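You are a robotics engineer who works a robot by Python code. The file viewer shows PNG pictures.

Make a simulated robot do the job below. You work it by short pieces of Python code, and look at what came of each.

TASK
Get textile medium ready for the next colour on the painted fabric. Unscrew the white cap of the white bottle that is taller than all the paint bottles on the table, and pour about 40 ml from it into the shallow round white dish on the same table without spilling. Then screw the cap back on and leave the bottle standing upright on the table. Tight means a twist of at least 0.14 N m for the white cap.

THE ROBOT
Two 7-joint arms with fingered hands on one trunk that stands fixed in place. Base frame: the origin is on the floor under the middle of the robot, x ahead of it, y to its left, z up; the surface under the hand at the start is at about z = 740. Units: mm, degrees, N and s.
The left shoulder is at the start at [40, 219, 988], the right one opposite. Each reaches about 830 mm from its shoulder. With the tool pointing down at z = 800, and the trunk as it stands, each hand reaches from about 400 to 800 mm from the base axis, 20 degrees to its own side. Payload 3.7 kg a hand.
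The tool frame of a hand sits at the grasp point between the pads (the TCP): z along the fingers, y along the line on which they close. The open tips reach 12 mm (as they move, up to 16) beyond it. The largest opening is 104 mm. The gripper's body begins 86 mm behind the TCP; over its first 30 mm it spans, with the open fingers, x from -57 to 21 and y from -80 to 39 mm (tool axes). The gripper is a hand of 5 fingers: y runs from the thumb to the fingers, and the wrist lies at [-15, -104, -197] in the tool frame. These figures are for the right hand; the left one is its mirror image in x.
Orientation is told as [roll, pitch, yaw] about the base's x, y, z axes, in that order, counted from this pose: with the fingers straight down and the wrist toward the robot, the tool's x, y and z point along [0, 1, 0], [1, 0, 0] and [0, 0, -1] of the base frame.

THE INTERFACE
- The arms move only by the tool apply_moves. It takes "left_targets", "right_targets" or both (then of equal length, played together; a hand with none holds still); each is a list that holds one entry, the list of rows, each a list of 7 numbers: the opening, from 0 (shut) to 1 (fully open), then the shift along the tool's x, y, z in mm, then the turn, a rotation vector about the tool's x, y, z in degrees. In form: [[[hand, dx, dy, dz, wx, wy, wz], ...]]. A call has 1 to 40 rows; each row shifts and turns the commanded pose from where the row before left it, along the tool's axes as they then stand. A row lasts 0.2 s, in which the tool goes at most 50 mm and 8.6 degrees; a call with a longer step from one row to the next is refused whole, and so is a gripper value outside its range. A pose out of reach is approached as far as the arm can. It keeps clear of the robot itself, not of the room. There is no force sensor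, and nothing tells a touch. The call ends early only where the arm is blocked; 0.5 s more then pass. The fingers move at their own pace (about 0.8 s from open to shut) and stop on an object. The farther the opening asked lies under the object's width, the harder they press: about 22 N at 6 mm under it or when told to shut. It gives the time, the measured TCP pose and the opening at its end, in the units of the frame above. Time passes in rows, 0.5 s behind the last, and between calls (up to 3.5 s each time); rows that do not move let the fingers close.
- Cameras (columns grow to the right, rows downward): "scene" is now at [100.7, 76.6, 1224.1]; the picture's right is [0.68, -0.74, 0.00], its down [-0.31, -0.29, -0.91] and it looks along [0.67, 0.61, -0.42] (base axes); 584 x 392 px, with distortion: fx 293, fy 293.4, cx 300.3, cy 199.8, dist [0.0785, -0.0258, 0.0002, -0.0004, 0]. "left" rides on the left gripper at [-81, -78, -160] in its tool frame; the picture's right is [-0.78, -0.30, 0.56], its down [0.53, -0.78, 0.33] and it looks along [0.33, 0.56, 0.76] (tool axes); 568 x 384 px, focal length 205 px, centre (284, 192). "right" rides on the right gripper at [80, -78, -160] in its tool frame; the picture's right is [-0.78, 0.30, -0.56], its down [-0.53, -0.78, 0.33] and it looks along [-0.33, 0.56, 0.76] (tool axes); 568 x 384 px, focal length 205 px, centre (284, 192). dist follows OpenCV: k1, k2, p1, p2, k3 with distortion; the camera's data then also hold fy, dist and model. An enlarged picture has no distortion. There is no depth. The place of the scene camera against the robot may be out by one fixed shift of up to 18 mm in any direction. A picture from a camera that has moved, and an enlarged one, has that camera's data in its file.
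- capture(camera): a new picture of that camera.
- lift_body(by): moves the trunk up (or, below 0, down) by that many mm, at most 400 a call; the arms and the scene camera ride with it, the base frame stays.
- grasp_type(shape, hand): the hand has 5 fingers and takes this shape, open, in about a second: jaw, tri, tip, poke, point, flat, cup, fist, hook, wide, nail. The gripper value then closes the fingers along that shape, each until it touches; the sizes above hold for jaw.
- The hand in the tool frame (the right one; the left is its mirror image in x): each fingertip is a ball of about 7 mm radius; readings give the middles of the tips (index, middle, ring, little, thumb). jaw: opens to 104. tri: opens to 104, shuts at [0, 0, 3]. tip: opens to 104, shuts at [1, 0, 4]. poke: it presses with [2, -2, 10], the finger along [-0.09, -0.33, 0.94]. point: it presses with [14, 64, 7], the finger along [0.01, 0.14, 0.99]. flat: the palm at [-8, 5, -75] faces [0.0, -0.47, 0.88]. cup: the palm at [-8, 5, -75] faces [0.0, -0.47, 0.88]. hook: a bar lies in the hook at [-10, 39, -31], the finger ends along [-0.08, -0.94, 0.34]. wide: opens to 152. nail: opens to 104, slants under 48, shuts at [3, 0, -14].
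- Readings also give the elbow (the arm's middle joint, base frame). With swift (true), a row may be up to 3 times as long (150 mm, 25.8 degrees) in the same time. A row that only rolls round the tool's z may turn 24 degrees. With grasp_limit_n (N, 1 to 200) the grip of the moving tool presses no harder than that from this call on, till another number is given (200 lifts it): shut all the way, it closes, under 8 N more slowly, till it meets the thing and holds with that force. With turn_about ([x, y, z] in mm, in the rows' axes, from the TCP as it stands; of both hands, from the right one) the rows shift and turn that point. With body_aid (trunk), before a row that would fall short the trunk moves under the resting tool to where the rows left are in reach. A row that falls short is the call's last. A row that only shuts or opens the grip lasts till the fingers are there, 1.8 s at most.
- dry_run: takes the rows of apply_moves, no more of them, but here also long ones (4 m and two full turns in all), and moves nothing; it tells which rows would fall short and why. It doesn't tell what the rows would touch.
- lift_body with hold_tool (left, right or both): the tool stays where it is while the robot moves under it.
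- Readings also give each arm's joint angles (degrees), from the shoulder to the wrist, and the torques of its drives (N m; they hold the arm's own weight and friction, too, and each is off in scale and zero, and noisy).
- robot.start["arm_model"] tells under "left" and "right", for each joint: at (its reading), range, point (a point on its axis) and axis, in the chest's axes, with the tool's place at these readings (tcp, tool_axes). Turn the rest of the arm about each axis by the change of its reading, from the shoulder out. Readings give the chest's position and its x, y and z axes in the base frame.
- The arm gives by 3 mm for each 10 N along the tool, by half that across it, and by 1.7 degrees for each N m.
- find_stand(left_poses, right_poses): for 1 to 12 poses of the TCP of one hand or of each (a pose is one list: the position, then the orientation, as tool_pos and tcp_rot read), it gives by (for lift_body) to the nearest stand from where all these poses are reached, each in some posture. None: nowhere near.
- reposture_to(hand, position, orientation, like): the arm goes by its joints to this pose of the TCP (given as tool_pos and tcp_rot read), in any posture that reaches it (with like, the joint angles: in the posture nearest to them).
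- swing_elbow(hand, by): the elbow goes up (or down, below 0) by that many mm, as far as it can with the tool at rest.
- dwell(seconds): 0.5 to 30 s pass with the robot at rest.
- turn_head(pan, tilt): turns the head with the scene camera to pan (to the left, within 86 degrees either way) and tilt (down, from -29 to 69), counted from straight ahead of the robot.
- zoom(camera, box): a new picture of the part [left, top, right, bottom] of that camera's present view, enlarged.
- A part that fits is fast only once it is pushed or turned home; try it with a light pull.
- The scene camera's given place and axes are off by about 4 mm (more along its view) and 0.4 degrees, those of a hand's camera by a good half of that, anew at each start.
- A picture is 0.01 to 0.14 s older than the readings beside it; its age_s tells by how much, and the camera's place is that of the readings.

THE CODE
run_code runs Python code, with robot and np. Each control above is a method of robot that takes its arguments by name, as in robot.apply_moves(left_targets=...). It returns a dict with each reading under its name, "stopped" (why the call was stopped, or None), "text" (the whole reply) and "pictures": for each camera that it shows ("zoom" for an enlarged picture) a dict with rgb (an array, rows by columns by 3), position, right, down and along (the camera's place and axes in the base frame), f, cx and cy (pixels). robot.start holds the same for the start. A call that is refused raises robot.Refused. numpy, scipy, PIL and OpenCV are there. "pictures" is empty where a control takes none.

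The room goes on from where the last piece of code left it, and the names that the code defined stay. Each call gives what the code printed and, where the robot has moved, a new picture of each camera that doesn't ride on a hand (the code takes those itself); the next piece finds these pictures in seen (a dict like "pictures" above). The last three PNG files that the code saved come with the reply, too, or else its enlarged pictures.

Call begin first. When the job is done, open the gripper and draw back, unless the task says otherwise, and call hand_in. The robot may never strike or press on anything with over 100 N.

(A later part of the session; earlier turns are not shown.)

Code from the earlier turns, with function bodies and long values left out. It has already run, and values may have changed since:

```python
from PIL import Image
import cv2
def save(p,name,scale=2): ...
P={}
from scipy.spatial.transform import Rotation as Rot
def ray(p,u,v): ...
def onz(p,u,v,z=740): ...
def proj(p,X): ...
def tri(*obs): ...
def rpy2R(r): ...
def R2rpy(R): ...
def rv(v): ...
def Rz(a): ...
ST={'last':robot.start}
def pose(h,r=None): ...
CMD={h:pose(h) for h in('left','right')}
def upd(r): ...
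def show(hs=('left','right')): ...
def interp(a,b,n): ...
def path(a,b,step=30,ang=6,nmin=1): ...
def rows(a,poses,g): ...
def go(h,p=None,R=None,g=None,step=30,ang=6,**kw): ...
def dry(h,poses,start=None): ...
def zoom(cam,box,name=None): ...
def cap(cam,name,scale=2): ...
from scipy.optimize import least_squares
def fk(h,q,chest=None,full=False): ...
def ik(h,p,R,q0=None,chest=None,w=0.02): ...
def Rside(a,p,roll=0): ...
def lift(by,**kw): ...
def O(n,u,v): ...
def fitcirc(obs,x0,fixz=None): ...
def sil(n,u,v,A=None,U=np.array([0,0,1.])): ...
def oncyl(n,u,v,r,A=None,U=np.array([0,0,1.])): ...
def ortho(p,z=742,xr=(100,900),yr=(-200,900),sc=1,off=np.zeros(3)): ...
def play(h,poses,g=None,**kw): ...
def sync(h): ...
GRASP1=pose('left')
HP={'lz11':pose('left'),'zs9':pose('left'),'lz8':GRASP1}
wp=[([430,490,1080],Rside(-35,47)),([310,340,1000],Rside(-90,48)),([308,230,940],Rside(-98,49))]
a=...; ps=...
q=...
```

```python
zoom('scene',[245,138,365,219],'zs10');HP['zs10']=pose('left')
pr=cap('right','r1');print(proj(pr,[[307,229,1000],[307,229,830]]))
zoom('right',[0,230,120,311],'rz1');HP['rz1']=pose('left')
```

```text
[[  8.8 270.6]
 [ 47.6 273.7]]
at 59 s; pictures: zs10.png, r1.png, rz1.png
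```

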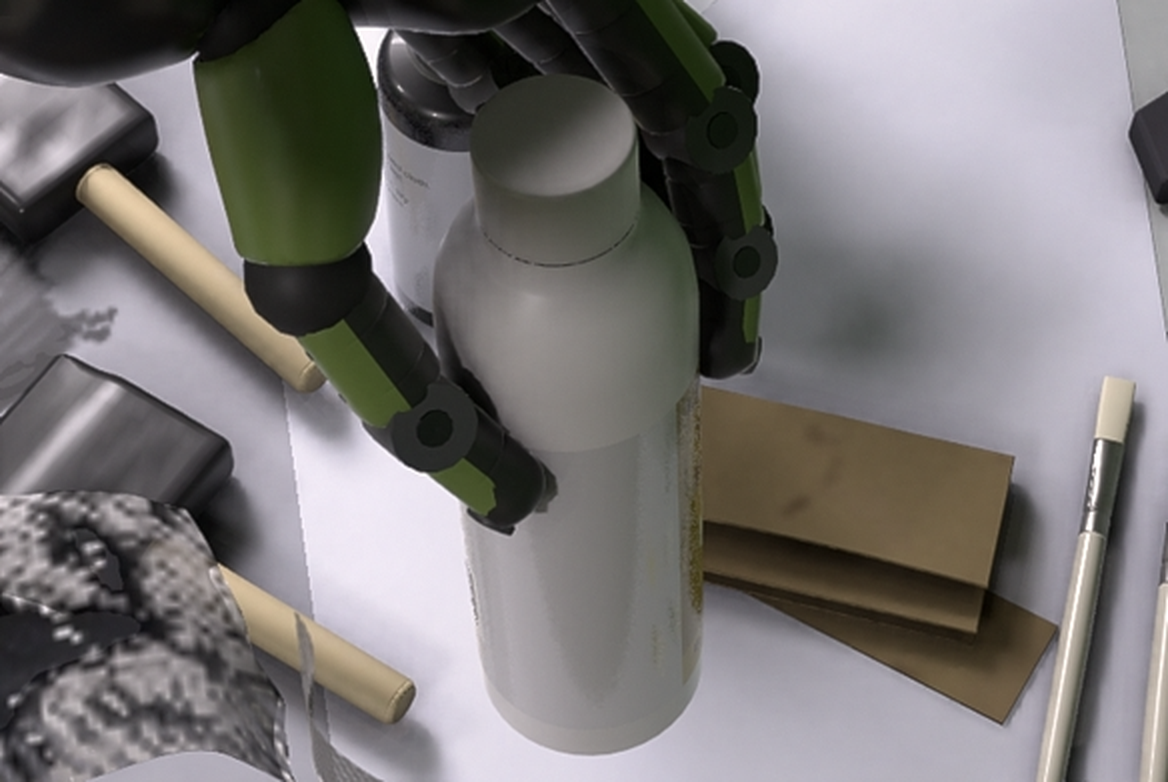

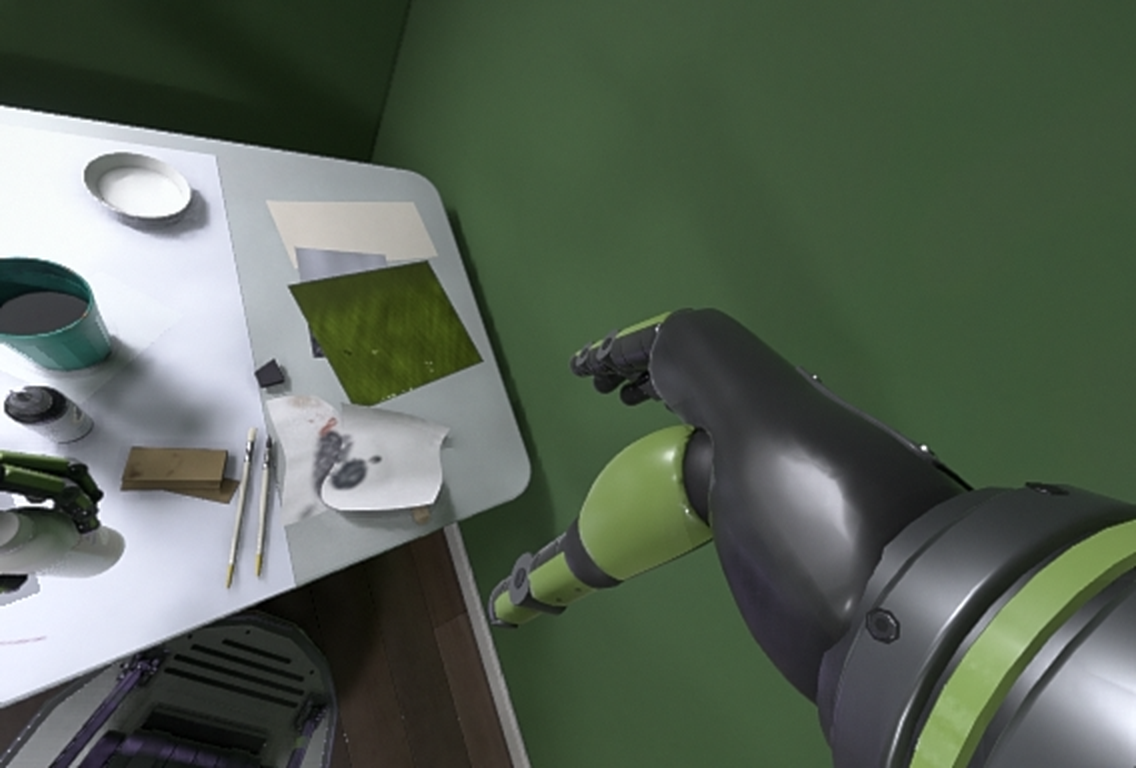

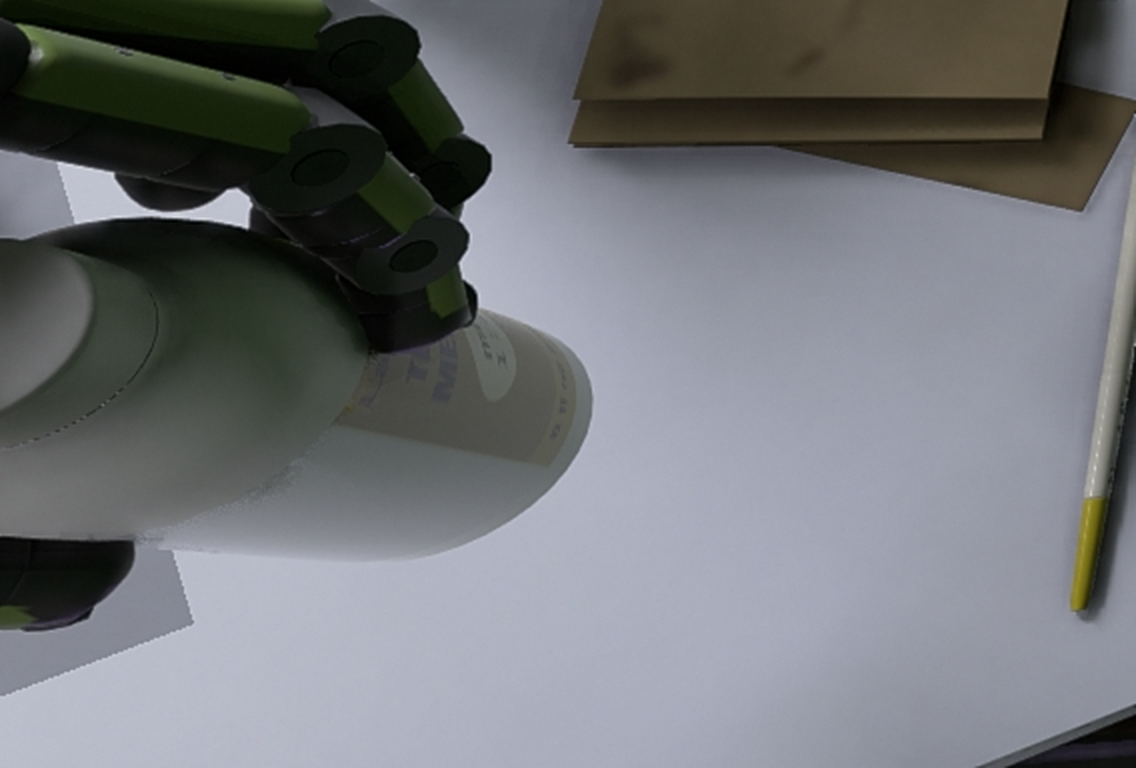

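```python
PH=np.array([0,1,2.5,5,60,130,136,142,149,154,157.5,159,159.5,175,176.]);PR=np.array([22,23.4,24.2,24.6,24.6,24.6,24.3,23.5,21.2,18.3,15.2,14.2,14.2,14.2,13.5])
HS=np.unique(np.r_[PH,np.arange(0,176,1.)]);RS=np.interp(HS,PH,PR)
def camof(n): 
    return {'z':'scene','s':'scene','l':'left','r':'right'}[n[0]]
def rres(o,d,A,U,kind):
    if kind[0]=='sil': m=(HS>=kind[1])&(HS<=kind[2]);hs,rs=HS[m],RS[m]
    else: hs,rs=np.array([kind[1]]),np.array([kind[2]])
    e1=np.cross(U,d);e1/=np.linalg.norm(e1);e2=np.cross(d,e1);c=abs(U@d)
    C=A+hs[:,None]*U-o;x=C@e1;y=C@e2
    # distance of the origin from ellipse (semi-axes r, r*c) centred at (x,y)
    t=np.linspace(0,2*np.pi,361)
    dist=np.hypot(x[:,None]+rs[:,None]*np.cos(t),y[:,None]+(rs*c)[:,None]*np.sin(t)).min(1)
    ins=(x/rs)**2+(y/(rs*max(c,1e-3)))**2<1
    if kind[0]=='sil' and kind[1]>=5 and kind[2]<=130: return abs(x[0])-24.6
    return np.where(ins,-dist,dist).min()
SOFF=np.array([10,-3,0.])
def fitb(obs,A0,U0=np.array([0,0,1.]),hand=None,ref=None,prior={'scene':(SOFF,4),'right':(np.zeros(3),3),'left':(np.zeros(3),0.3)}):
    cams=sorted({camof(o[0]) for o in obs})
    L=[]
    for n,kind,pts in obs:
        for u,v in pts:
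            o,d=ray(P[n],u/2,v/2);T=(np.eye(3),np.zeros(3))
            if hand and n in HP:
                Rr=ref[1]@HP[n][1].T;T=(Rr,ref[0]-Rr@HP[n][0])
            L.append((camof(n),kind,o,d,T))
    e1=np.cross(U0,[0.3,1,0.1]);e1/=np.linalg.norm(e1);e2=np.cross(U0,e1)
    def un(x):
        U=U0+x[3]*e1/100+x[4]*e2/100;return x[:3],U/np.linalg.norm(U)
    def f(x):
        A,U=un(x);off={c:x[5+3*i:8+3*i] for i,c in enumerate(cams)}
        r=[rres(T[0]@(o+off[c])+T[1],T[0]@d,A,U,k)/0.3 for c,k,o,d,T in L]
        return np.r_[r,np.concatenate([(off[c]-prior[c][0])/prior[c][1] for c in cams])]
    s=least_squares(f,np.r_[A0,0,0,np.concatenate([prior[c][0] for c in cams])],diff_step=None,x_scale=1.0,loss='soft_l1')
    A,U=un(s.x);print('res',(s.fun[:len(L)]*0.3).round(1),{c:s.x[5+3*i:8+3*i] for i,c in enumerate(cams)})
    print('base',A,'U*100',U*100,'tilt',np.degrees(np.arccos(U[2])).round(1),'top',A+176*U)
    return A,U
CYL=('sil',5,130);BASE=('sil',0,6);TOP=('sil',170,176);SEAM=('c',159.3,14.2);SH=('sil',125,158)
obs=[('lz12',TOP,[(460,116),(360,147),(311,225),(560,148),(597,225)]),('lz12',SEAM,[(355,396),(455,436),(540,413),(583,368)]),('lz12',SH,[(640,325),(668,430),(290,350)]),
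('zs10',TOP,[(557,74),(471,135),(636,130),(500,92),(610,90)]),('zs10',SEAM,[(487,238),(555,265),(625,240)]),('zs10',CYL,[(702,420),(703,650),(466,560),(482,660)]),('zs10',BASE,[(592,754),(520,733),(670,725)]),
('rz1',SEAM,[(157,320),(125,388),(40,437)]),('rz1',BASE,[(593,400),(560,478),(460,545),(570,350)]),('rz1',CYL,[(220,553),(340,559),(510,317)])]
p,R=pose('left')
A,U=fitb(obs,p+[0,0,-108])
print('in tool',R.T@(A-p),R.T@U*100)
obs2=obs+[('zs9',CYL,[(432,370),(510,680),(632,350),(688,640)]),('zs9',BASE,[(590,735),(530,718),(670,708)])]
A2,U2=fitb(obs2,A,U,hand='left',ref=(p,R))
```

```text
res [ 0.2  0.2 -0.1  0.5 -0.2  0.1  0.1  0.2  0.2 -0.6 -0.4 -1.4  0.2  0.2 -0.2  0.2  0.1  0.8  0.6  0.8  0.2  0.1  0.1 -0.5 -0.3 -0.  -0.2  0.4  0.1 -0.6 -0.1
  0.1  0.3 -0.5 -0.  -0.3 -0.2] {'left': array([-0., -0., -0.]), 'right': array([3.7, 1.5, 1.3]), 'scene': array([11. , -1.4,  0.4])}
base [306.1 230.3 827. ] U*100 [ 2.3  9.2 99.6] tilt 5.4 top [ 310.1  246.5 1002.3]
in tool [74.7 -1.8 83.6] [-58.5   1.3 -81.1]
res [ 0.1  0.2  0.1  0.4 -0.3  0.3  0.3  0.3  0.3 -0.5 -0.1 -1.6  0.2 -0.3  0.  -0.1  0.2  0.2  0.1  0.7  0.1 -0.3 -0.1 -0.4 -0.2  0.3 -0.1  1.  -0.2 -1.8 -0.2
  0.5  0.7 -0.7 -0.3  0.1 -0.5 -1.   1.4  0.7 -1.7 -0.2  0.9 -1.1] {'left': array([ 1.7, -1.2,  0.2]), 'right': array([7.3, 0.9, 0. ]), 'scene': array([16.4, -0.5, -4.8])}
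base [310.2 229.9 826.7] U*100 [ 1.1  8.5 99.6] tilt 4.9 top [ 312.2  245.  1002.1]
at 59 s; pictures: none, as the robot has not moved
```

```python
def align(a,b):
    v=np.cross(a,b);s=np.linalg.norm(v)
    return np.eye(3) if s<1e-9 else Rot.from_rotvec(v/s*np.arctan2(s,a@b)).as_matrix()
p,R=pose('left');At=R.T@(A-p);Ut=R.T@U
Rn=align(U,np.array([0,0,1.]))@R
F=np.array([308,185.])
pn=np.r_[F,753]-Rn@At;print(pn,R2rpy(Rn))
sync('left')
ps=path(CMD['left'],(pn+[0,0,40],Rn),15,2)+path((pn+[0,0,40],Rn),(pn,Rn),10)
print(dry('left',ps))
play('left',ps);show(['left']);print(ST['last']['left_fingertips'])
zoom('scene',[255,165,375,246],'zs11');zoom('left',[240,160,340,270],'lz13');zoom('right',[20,230,140,311],'rz2')
```

```text
[306.7 173.4 864.6] [-35.8  -0.7  -8.2]
every row is in reach
left fingertips at the last pose, as now bent (base frame): [[330.0, 165.0, 865.0], [336.0, 177.0, 856.0], [336.0, 192.0, 850.0], [337.0, 212.0, 850.0], [281.0, 176.0, 863.0]]
t 61.3 stopped None chest [2.9, 1.6, 1219.0]
left [305.  175.9 865.8] [-35.5, -0.6, -8.1] w 35.6 err [-1.7  2.5  1.2] [0.3 0.1 0.1] 
   q [1.2, 77.9, -46.4, 132.1, 23.9, -20.2, 78.9] elbow [55.6, 525.7, 1140.8] 
   tau [6.47, 8.89, 5.43, 3.9, -0.21, 1.3, -0.04]
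[[-5.8, 24.1, 3.8], [10.2, 30.7, 4.6], [27.1, 26.8, -0.5], [43.1, 24.6, -12.5], [-0.3, -25.5, 3.0]]
at 61 s; pictures: scene, zs11.png, lz13.png, rz2.png
```

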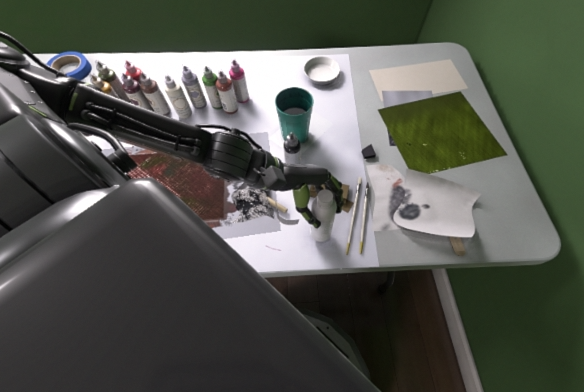

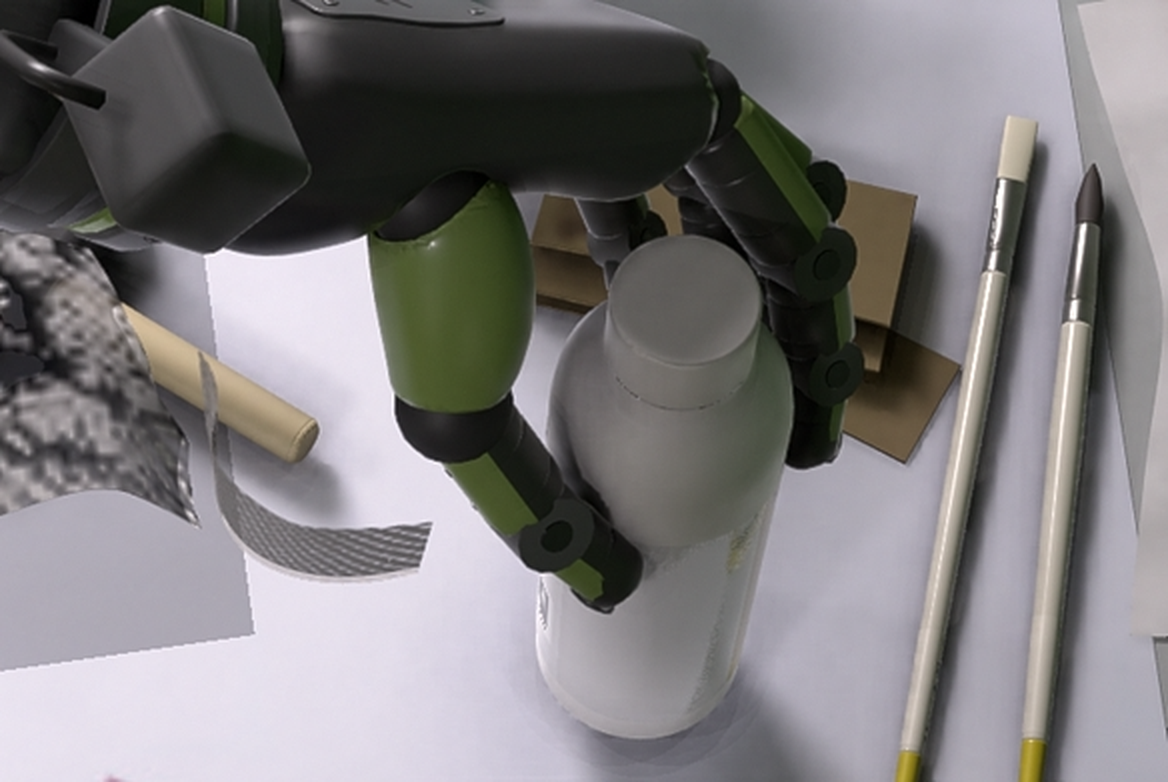

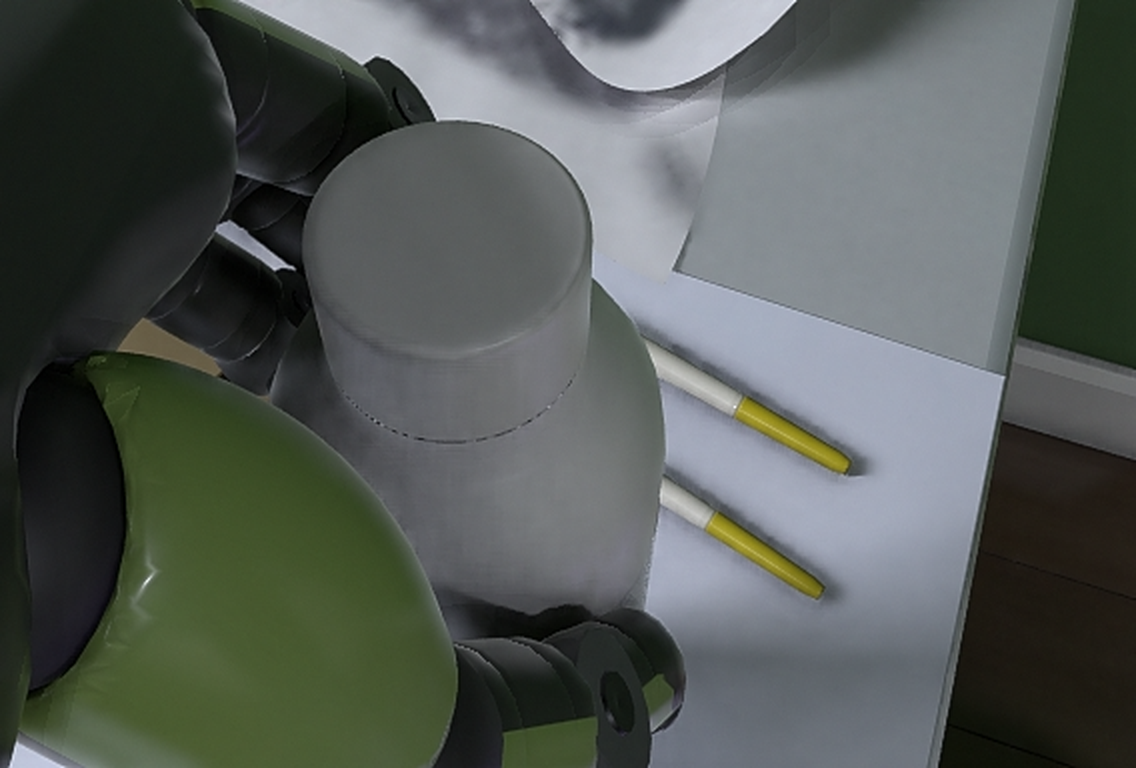

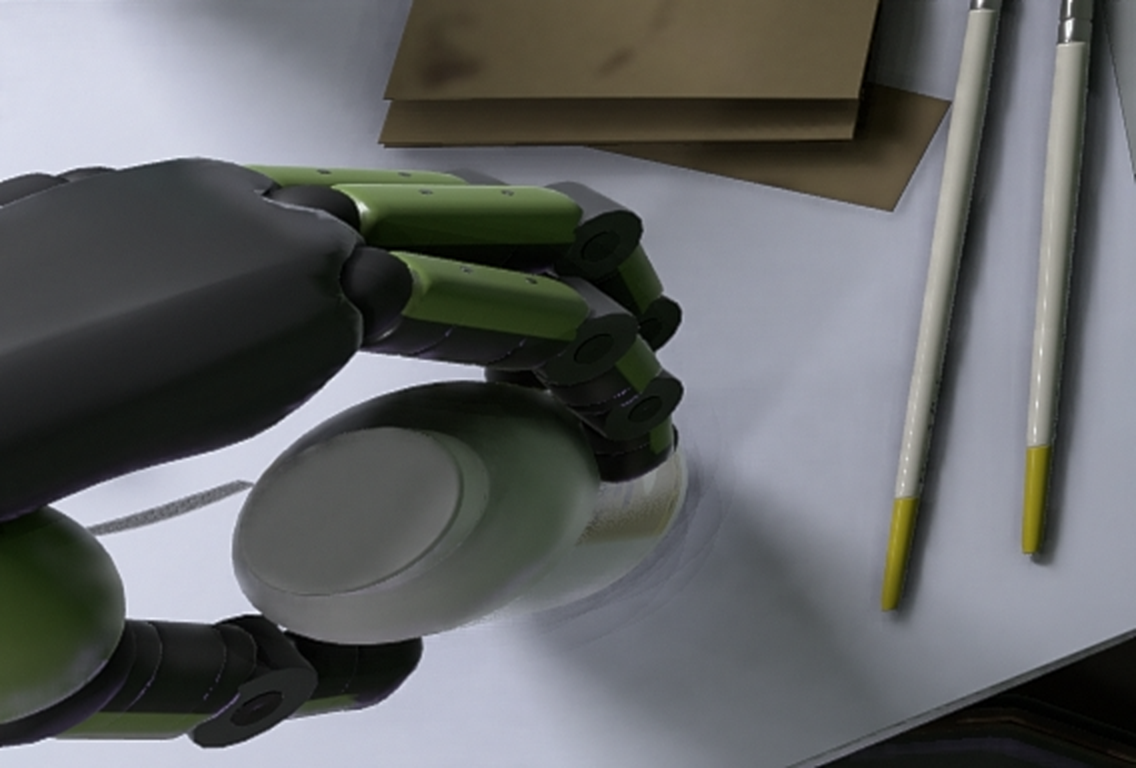

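```python
def shifted(p,off):
    q=dict(p);q['position']=np.array(p['position'])+off;return q
print('brush end',tri(O('lz13',822,592),O('lz12',874,646),(shifted(P['rz2'],[3.7,1.5,1.3]),888/2,608/2)))
print('paper corner',tri(O('lz13',1004,377),O('lz12',1010,477)))
def gray(p): return cv2.cvtColor(p['rgb'].astype(np.uint8),cv2.COLOR_RGB2GRAY).astype(np.float32)
for i in range(5):
    go('left',CMD['left'][0]+[0,0,-3]);r=ST['last'];p,R=pose('left')
    print(i,p,(p+R@At),p-CMD['left'][0],r['left_tcp_rot'],r['left_grip_width'],r['left_joint torques'])
zoom('scene',[255,165,375,246],'zs12');zoom('left',[240,160,340,270],'lz14')
```

```text
brush end (array([310.3, 107.9, 746. ]), [0.3, 0.5, 0.5])
paper corner (array([338.7,  38.1, 741.7]), [0.3, 0.3])
0 [307.7 175.4 861.7] [308.8 187.6 750.2] [1.  2.  0.1] [-35.5, -0.6, -8.1] 35.6 [5.3, 8.01, 5.66, 4.41, -0.39, 1.21, -0.05]
1 [305.  173.  860.1] [306.3 185.  748.6] [-1.7 -0.4  1.5] [-35.6, -0.7, -8.1] 35.6 [6.13, 7.5, 5.18, 4.35, -0.22, 1.2, -0.07]
2 [305.4 175.  856.8] [306.7 187.  745.3] [-1.3  1.6  1.2] [-35.6, -0.7, -8.1] 35.6 [5.55, 7.9, 5.76, 4.41, -0.35, 1.25, -0.06]
3 [306.4 175.8 854.3] [307.7 188.  742.8] [-0.3  2.4  1.7] [-35.5, -0.7, -8.1] 35.6 [5.14, 8.16, 5.46, 4.36, -0.37, 1.24, -0.07]
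4 [307.8 174.1 852.1] [309.3 186.1 740.6] [1.1 0.7 2.5] [-35.6, -0.8, -8.1] 35.9 [4.81, 8.87, 4.44, 2.84, -0.24, 0.5, -0.12]
at 64 s; pictures: scene, zs12.png, lz14.png
```

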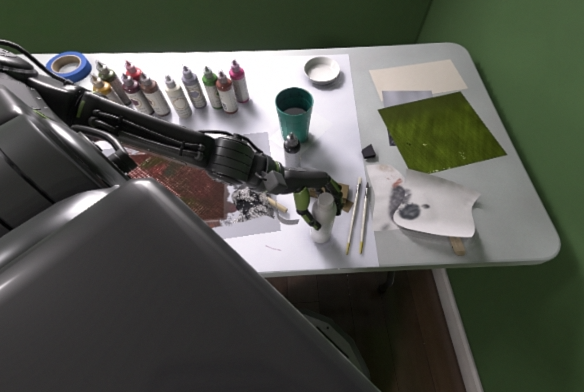

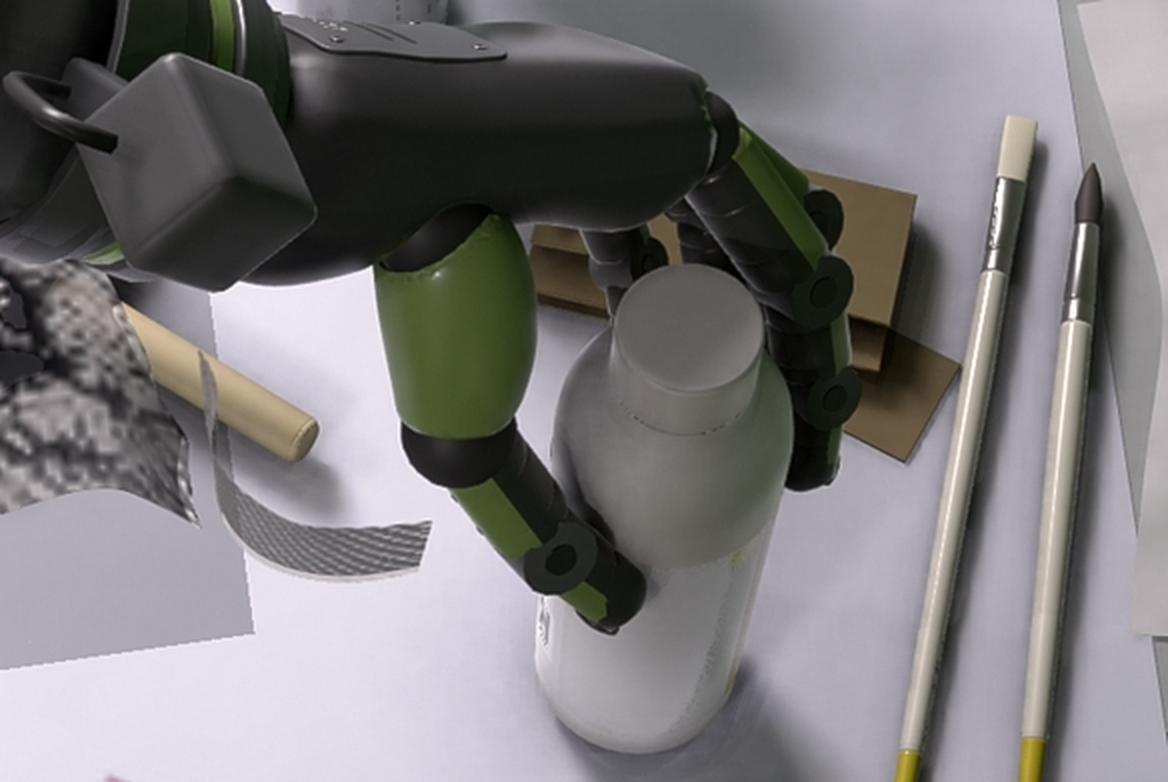

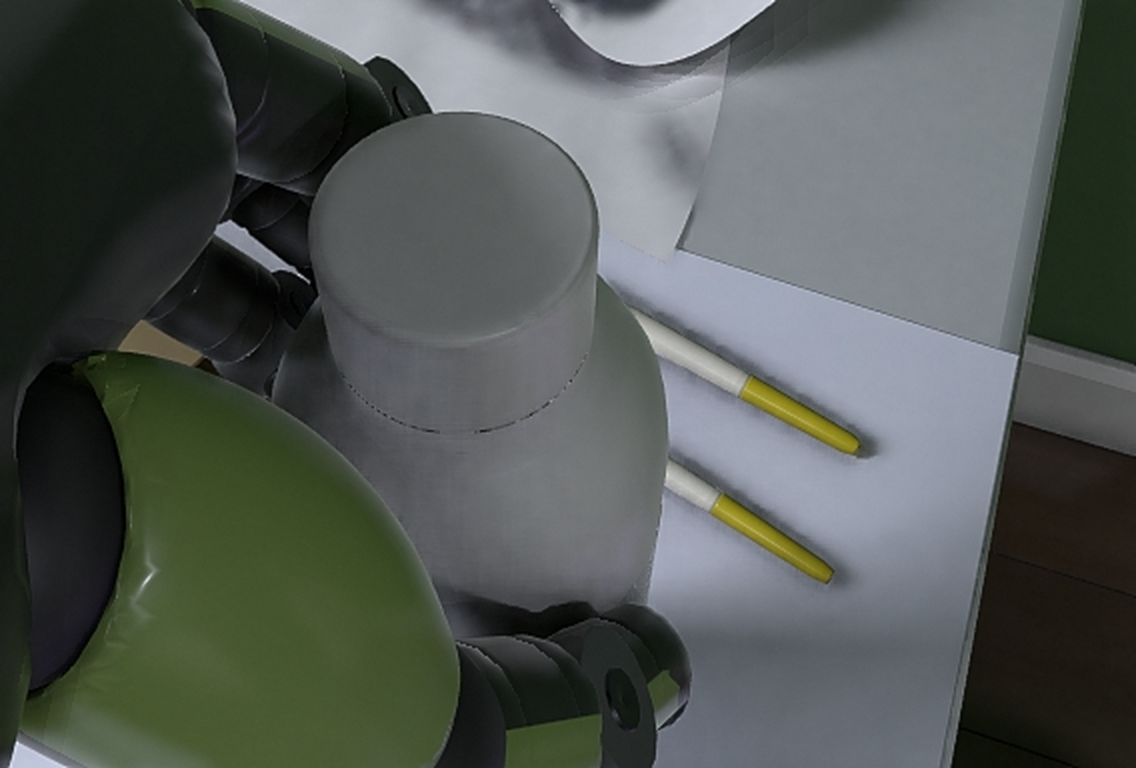

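```python
play('left',[CMD['left']]*8,g=[0.34,0.38,0.42,0.46,0.5,0.55,0.62,0.7]);show(['left']);print(ST['last']['left_fingertips'])
play('left',[CMD['left']]*3,g=[0.85,1,1]);show(['left'])
zoom('scene',[255,165,375,246],'zs13');zoom('left',[240,160,340,270],'lz15');zoom('right',[20,230,140,311],'rz3')
```

```text
t 66.8 stopped None chest [1.1, 1.6, 1218.5]
left [307.4 174.5 850. ] [-35.6, -0.7, -8.1] w 74.1 err [0.7 1.1 0.4] [0.2 0.  0.1] 
   q [0.6, 75.9, -47.1, 129.8, 22.9, -19.4, 77.8] elbow [55.4, 524.6, 1127.8] 
   tau [5.47, 8.4, 5.08, 4.1, -0.3, 0.92, -0.09]
[[-5.8, 43.5, 4.1], [10.8, 43.1, 4.2], [27.8, 43.4, 0.2], [42.9, 44.4, -13.2], [-0.2, -43.8, 3.2]]
t 72.6 stopped None chest [1.1, 1.6, 1218.5]
left [307.4 174.5 850. ] [-35.6, -0.7, -8.1] w 96.8 err [0.7 1.1 0.4] [0.2 0.  0.1] 
   q [0.6, 75.9, -47.1, 129.8, 22.9, -19.4, 77.8] elbow [55.4, 524.6, 1127.8] 
   tau [5.3, 8.15, 5.26, 3.77, -0.37, 0.9, -0.11]
at 74 s; pictures: scene, zs13.png, lz15.png, rz3.png
```

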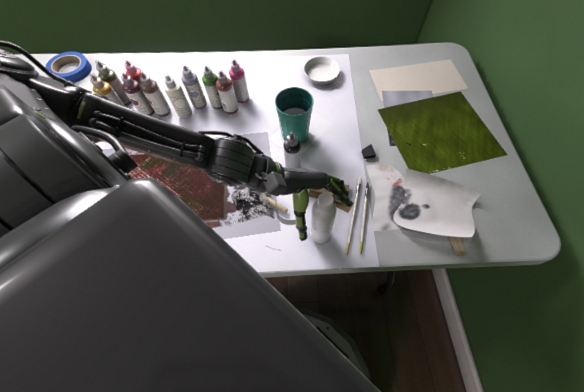

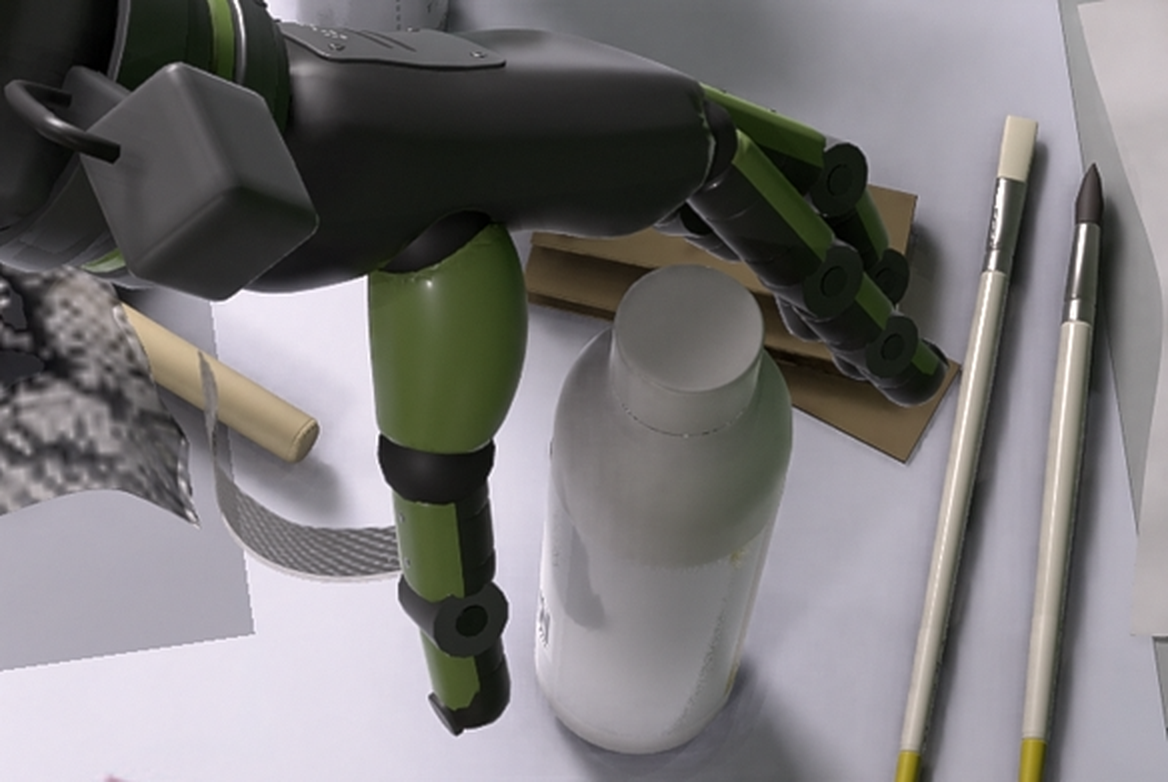

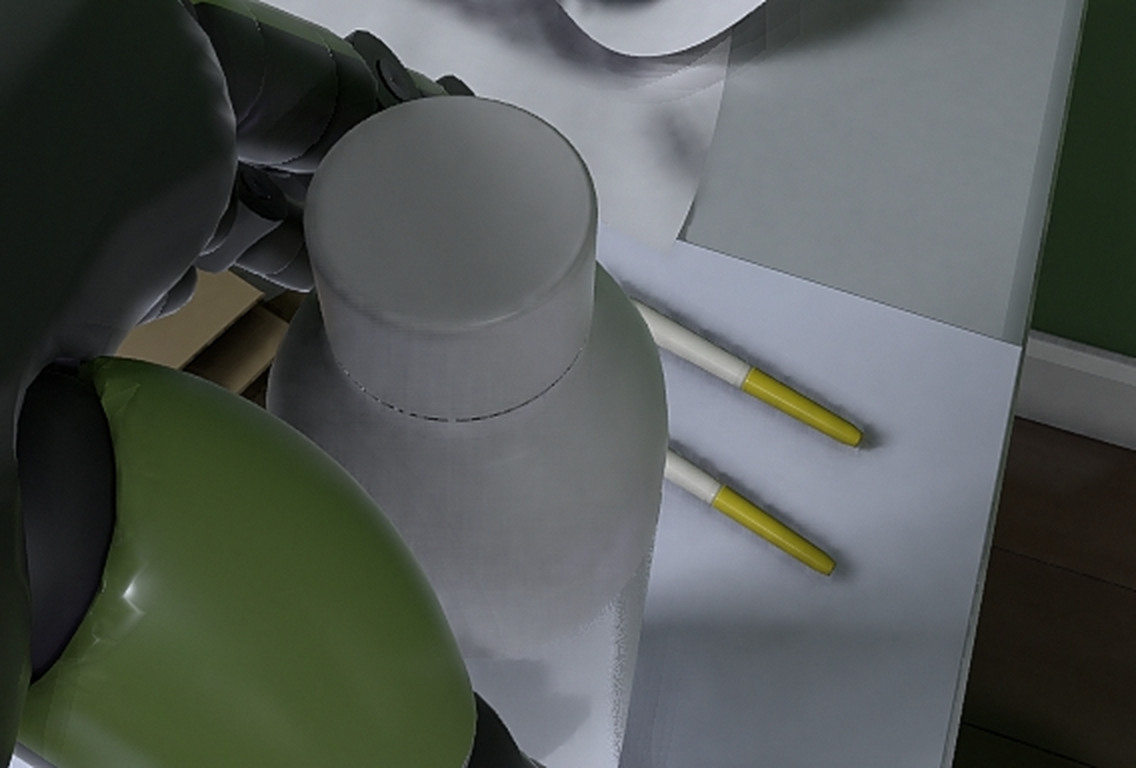

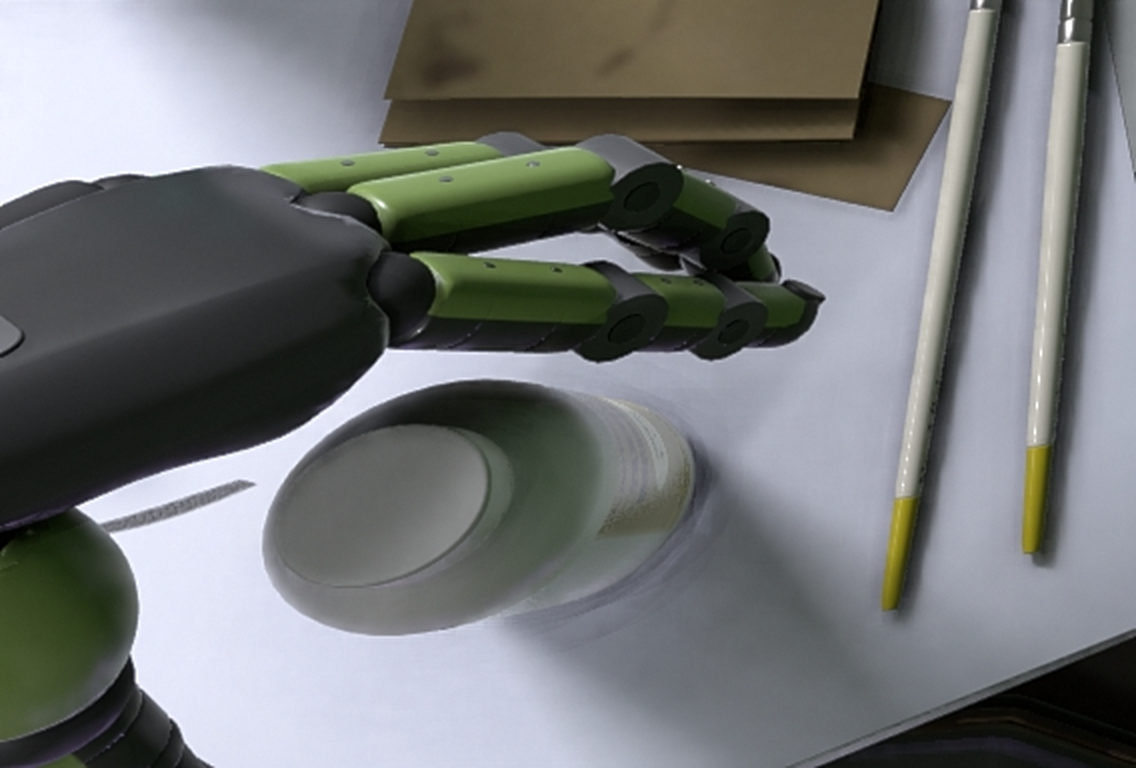

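```python
sync('left');p,R=pose('left')
p1=p-70*R[:,2]*np.array([1,1,0.6])/1+np.array([0,25,0])
wp=[(p1,R),(np.array([285,275,895.]),Rside(-80,28)),(np.array([272,266,880.]),Rside(-65,2))]
ps=[];a=CMD['left']
for b in wp: ps+=path(a,b,15,5);a=b
print(len(ps),dry('left',ps))
q=None
for p,R in ps[::3]+[ps[-1]]:
    q,e1,e2=ik('left',p,R,q);pts=fk('left',q,full=True)[2];print(p,q,round(e1,1),round(e2,1),pts[3],pts[5])
```

```text
18 every row is in reach
left fingertips at the last pose, as now bent (base frame): [[324.0, 288.0, 887.0], [326.0, 288.0, 870.0], [324.0, 292.0, 853.0], [313.0, 309.0, 838.0], [218.0, 241.0, 880.0]]
[308.4 187.6 856.8] [  1.2  79.2 -47.4 129.2  25.1 -15.9  77.7] 0.0 0.0 [  55.9  527.7 1145.4] [ 221.   328.3 1007.2]
[311.4 226.9 877.3] [  2.3  88.9 -48.1 128.1  33.9  -6.9  74.3] 0.0 0.0 [  55.1  535.8 1198.9] [ 224.   367.5 1027.7]
[304.6 250.  887.2] [  8.1  94.4 -60.3 125.3  64.2   8.9  50.1] 0.0 0.0 [  49.7  536.5 1227.7] [ 204.6  401.1 1018.4]
[292.8 265.  891.9] [  4.   95.8 -65.6 121.6  62.7  26.4  58.5] 0.0 0.0 [  48.3  536.4 1233.6] [172.4 424.5 992.4]
[282.8 273.5 892.5] [  0.2  92.8 -70.1 117.2  64.3  42.2  62.7] 0.0 0.0 [  47.7  536.7 1215.8] [140.  433.  957.2]
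[276.3 269.  885. ] [ -3.7  84.1 -72.5 111.3  65.7  56.8  64.7] 0.0 0.0 [  43.5  532.5 1167.1] [110.6 417.9 905.4]
[272. 266. 880.] [ -5.8  77.6 -73.2 107.   66.3  65.4  67. ] 0.0 0.0 [  37.7  524.6 1132.2] [ 93.8 401.  872. ]
at 76 s; pictures: scene
```

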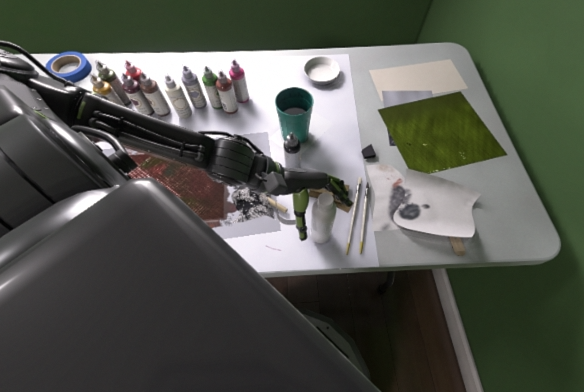

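```python
play('left',ps);show(['left'])
pl=cap('left','l9');uv=proj(pl,[[309,186,741],[309,186,918]]);print(uv)
c=uv.mean(0);zoom('left',[c[0]-110,c[1]-75,c[0]+110,c[1]+75],'lz16')
zoom('scene',[205,150,375,265],'zs14')
```

```text
t 82.6 stopped None chest [1.2, 1.2, 1218.9]
left [270.2 266.8 880.4] [-87.8, 0.2, 25.0] w 96.8 err [-1.8  0.8  0.4] [ 0.1  0.3 -0. ] 
   q [36.6, 76.7, -122.6, 107.9, 74.4, 74.7, 62.7] elbow [83.3, 523.1, 1141.3] 
   tau [4.15, 7.98, 2.32, 2.23, -0.63, 1.01, -0.12]
[[251.8 284. ]
 [354.7 227.9]]
at 84 s; pictures: scene, l9.png, lz16.png, zs14.png
```

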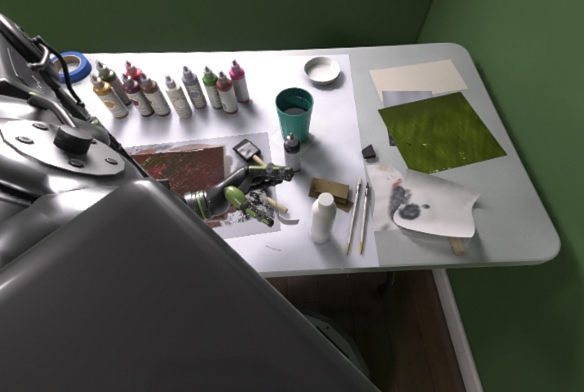

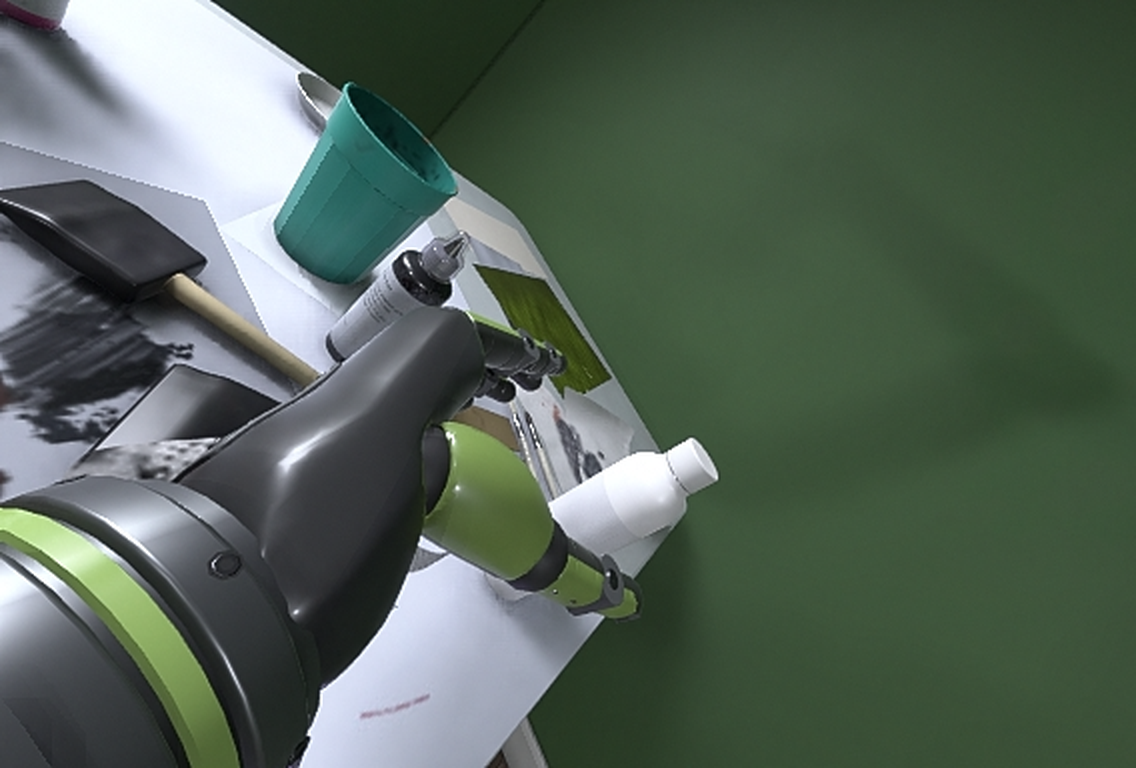

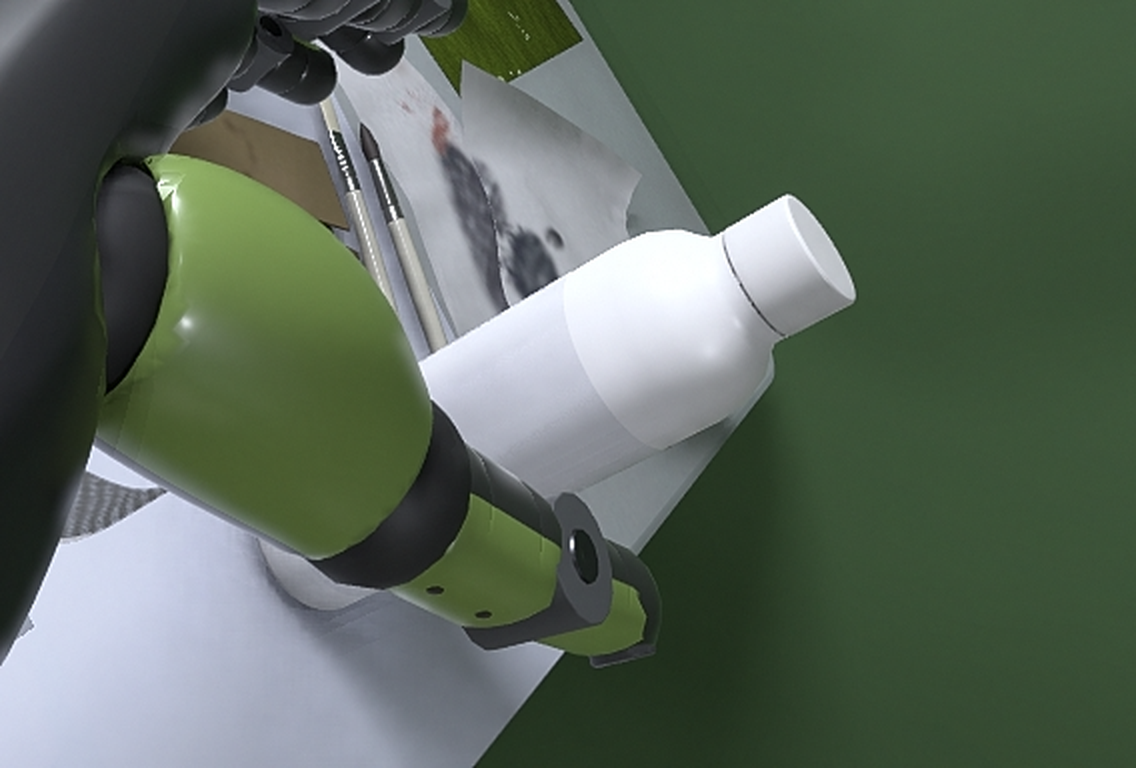

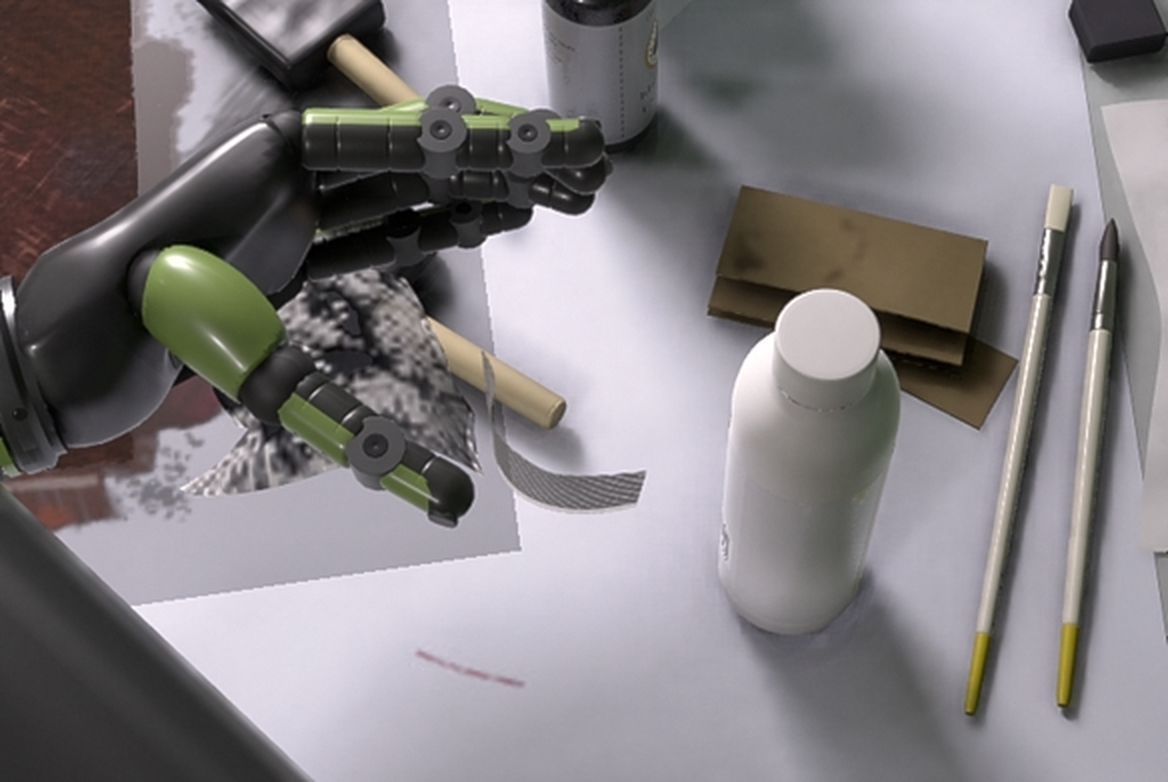

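```python
def stretch(n,box,lo=None,hi=None,out=None,sc=3,blur=0.7):
    a=P[n]['rgb'].astype(np.float32)[box[1]//2:box[3]//2,box[0]//2:box[2]//2]
    if blur: a=cv2.GaussianBlur(a,(0,0),blur)
    lo=np.percentile(a,25) if lo is None else lo;hi=np.percentile(a,99) if hi is None else hi
    a=np.clip((a-lo)/(hi-lo),0,1)*255
    a=cv2.resize(a,None,fx=sc,fy=sc,interpolation=cv2.INTER_CUBIC).clip(0,255).astype(np.uint8)
    if out: Image.fromarray(a).save(out)
    return a
def hcat(ims,name):
    H=max(i.shape[0] for i in ims);Image.fromarray(np.hstack([np.pad(i,((0,H-i.shape[0]),(0,6),(0,0))) for i in ims])).save(name)
hcat([stretch('zs9',[380,130,720,750],80,190,sc=2.5),stretch('zb0',[410,70,660,690],90,200,sc=2.5),stretch('zs4',[520,230,680,540],90,210,sc=5)],'a.png')
hcat([stretch('lz16',[400,180,880,560],170,256,sc=3),stretch('lb1',[340,100,760,680],90,200,sc=2.5)],'b.png')
```

```text
at 84 s; pictures: a.png, b.png
```

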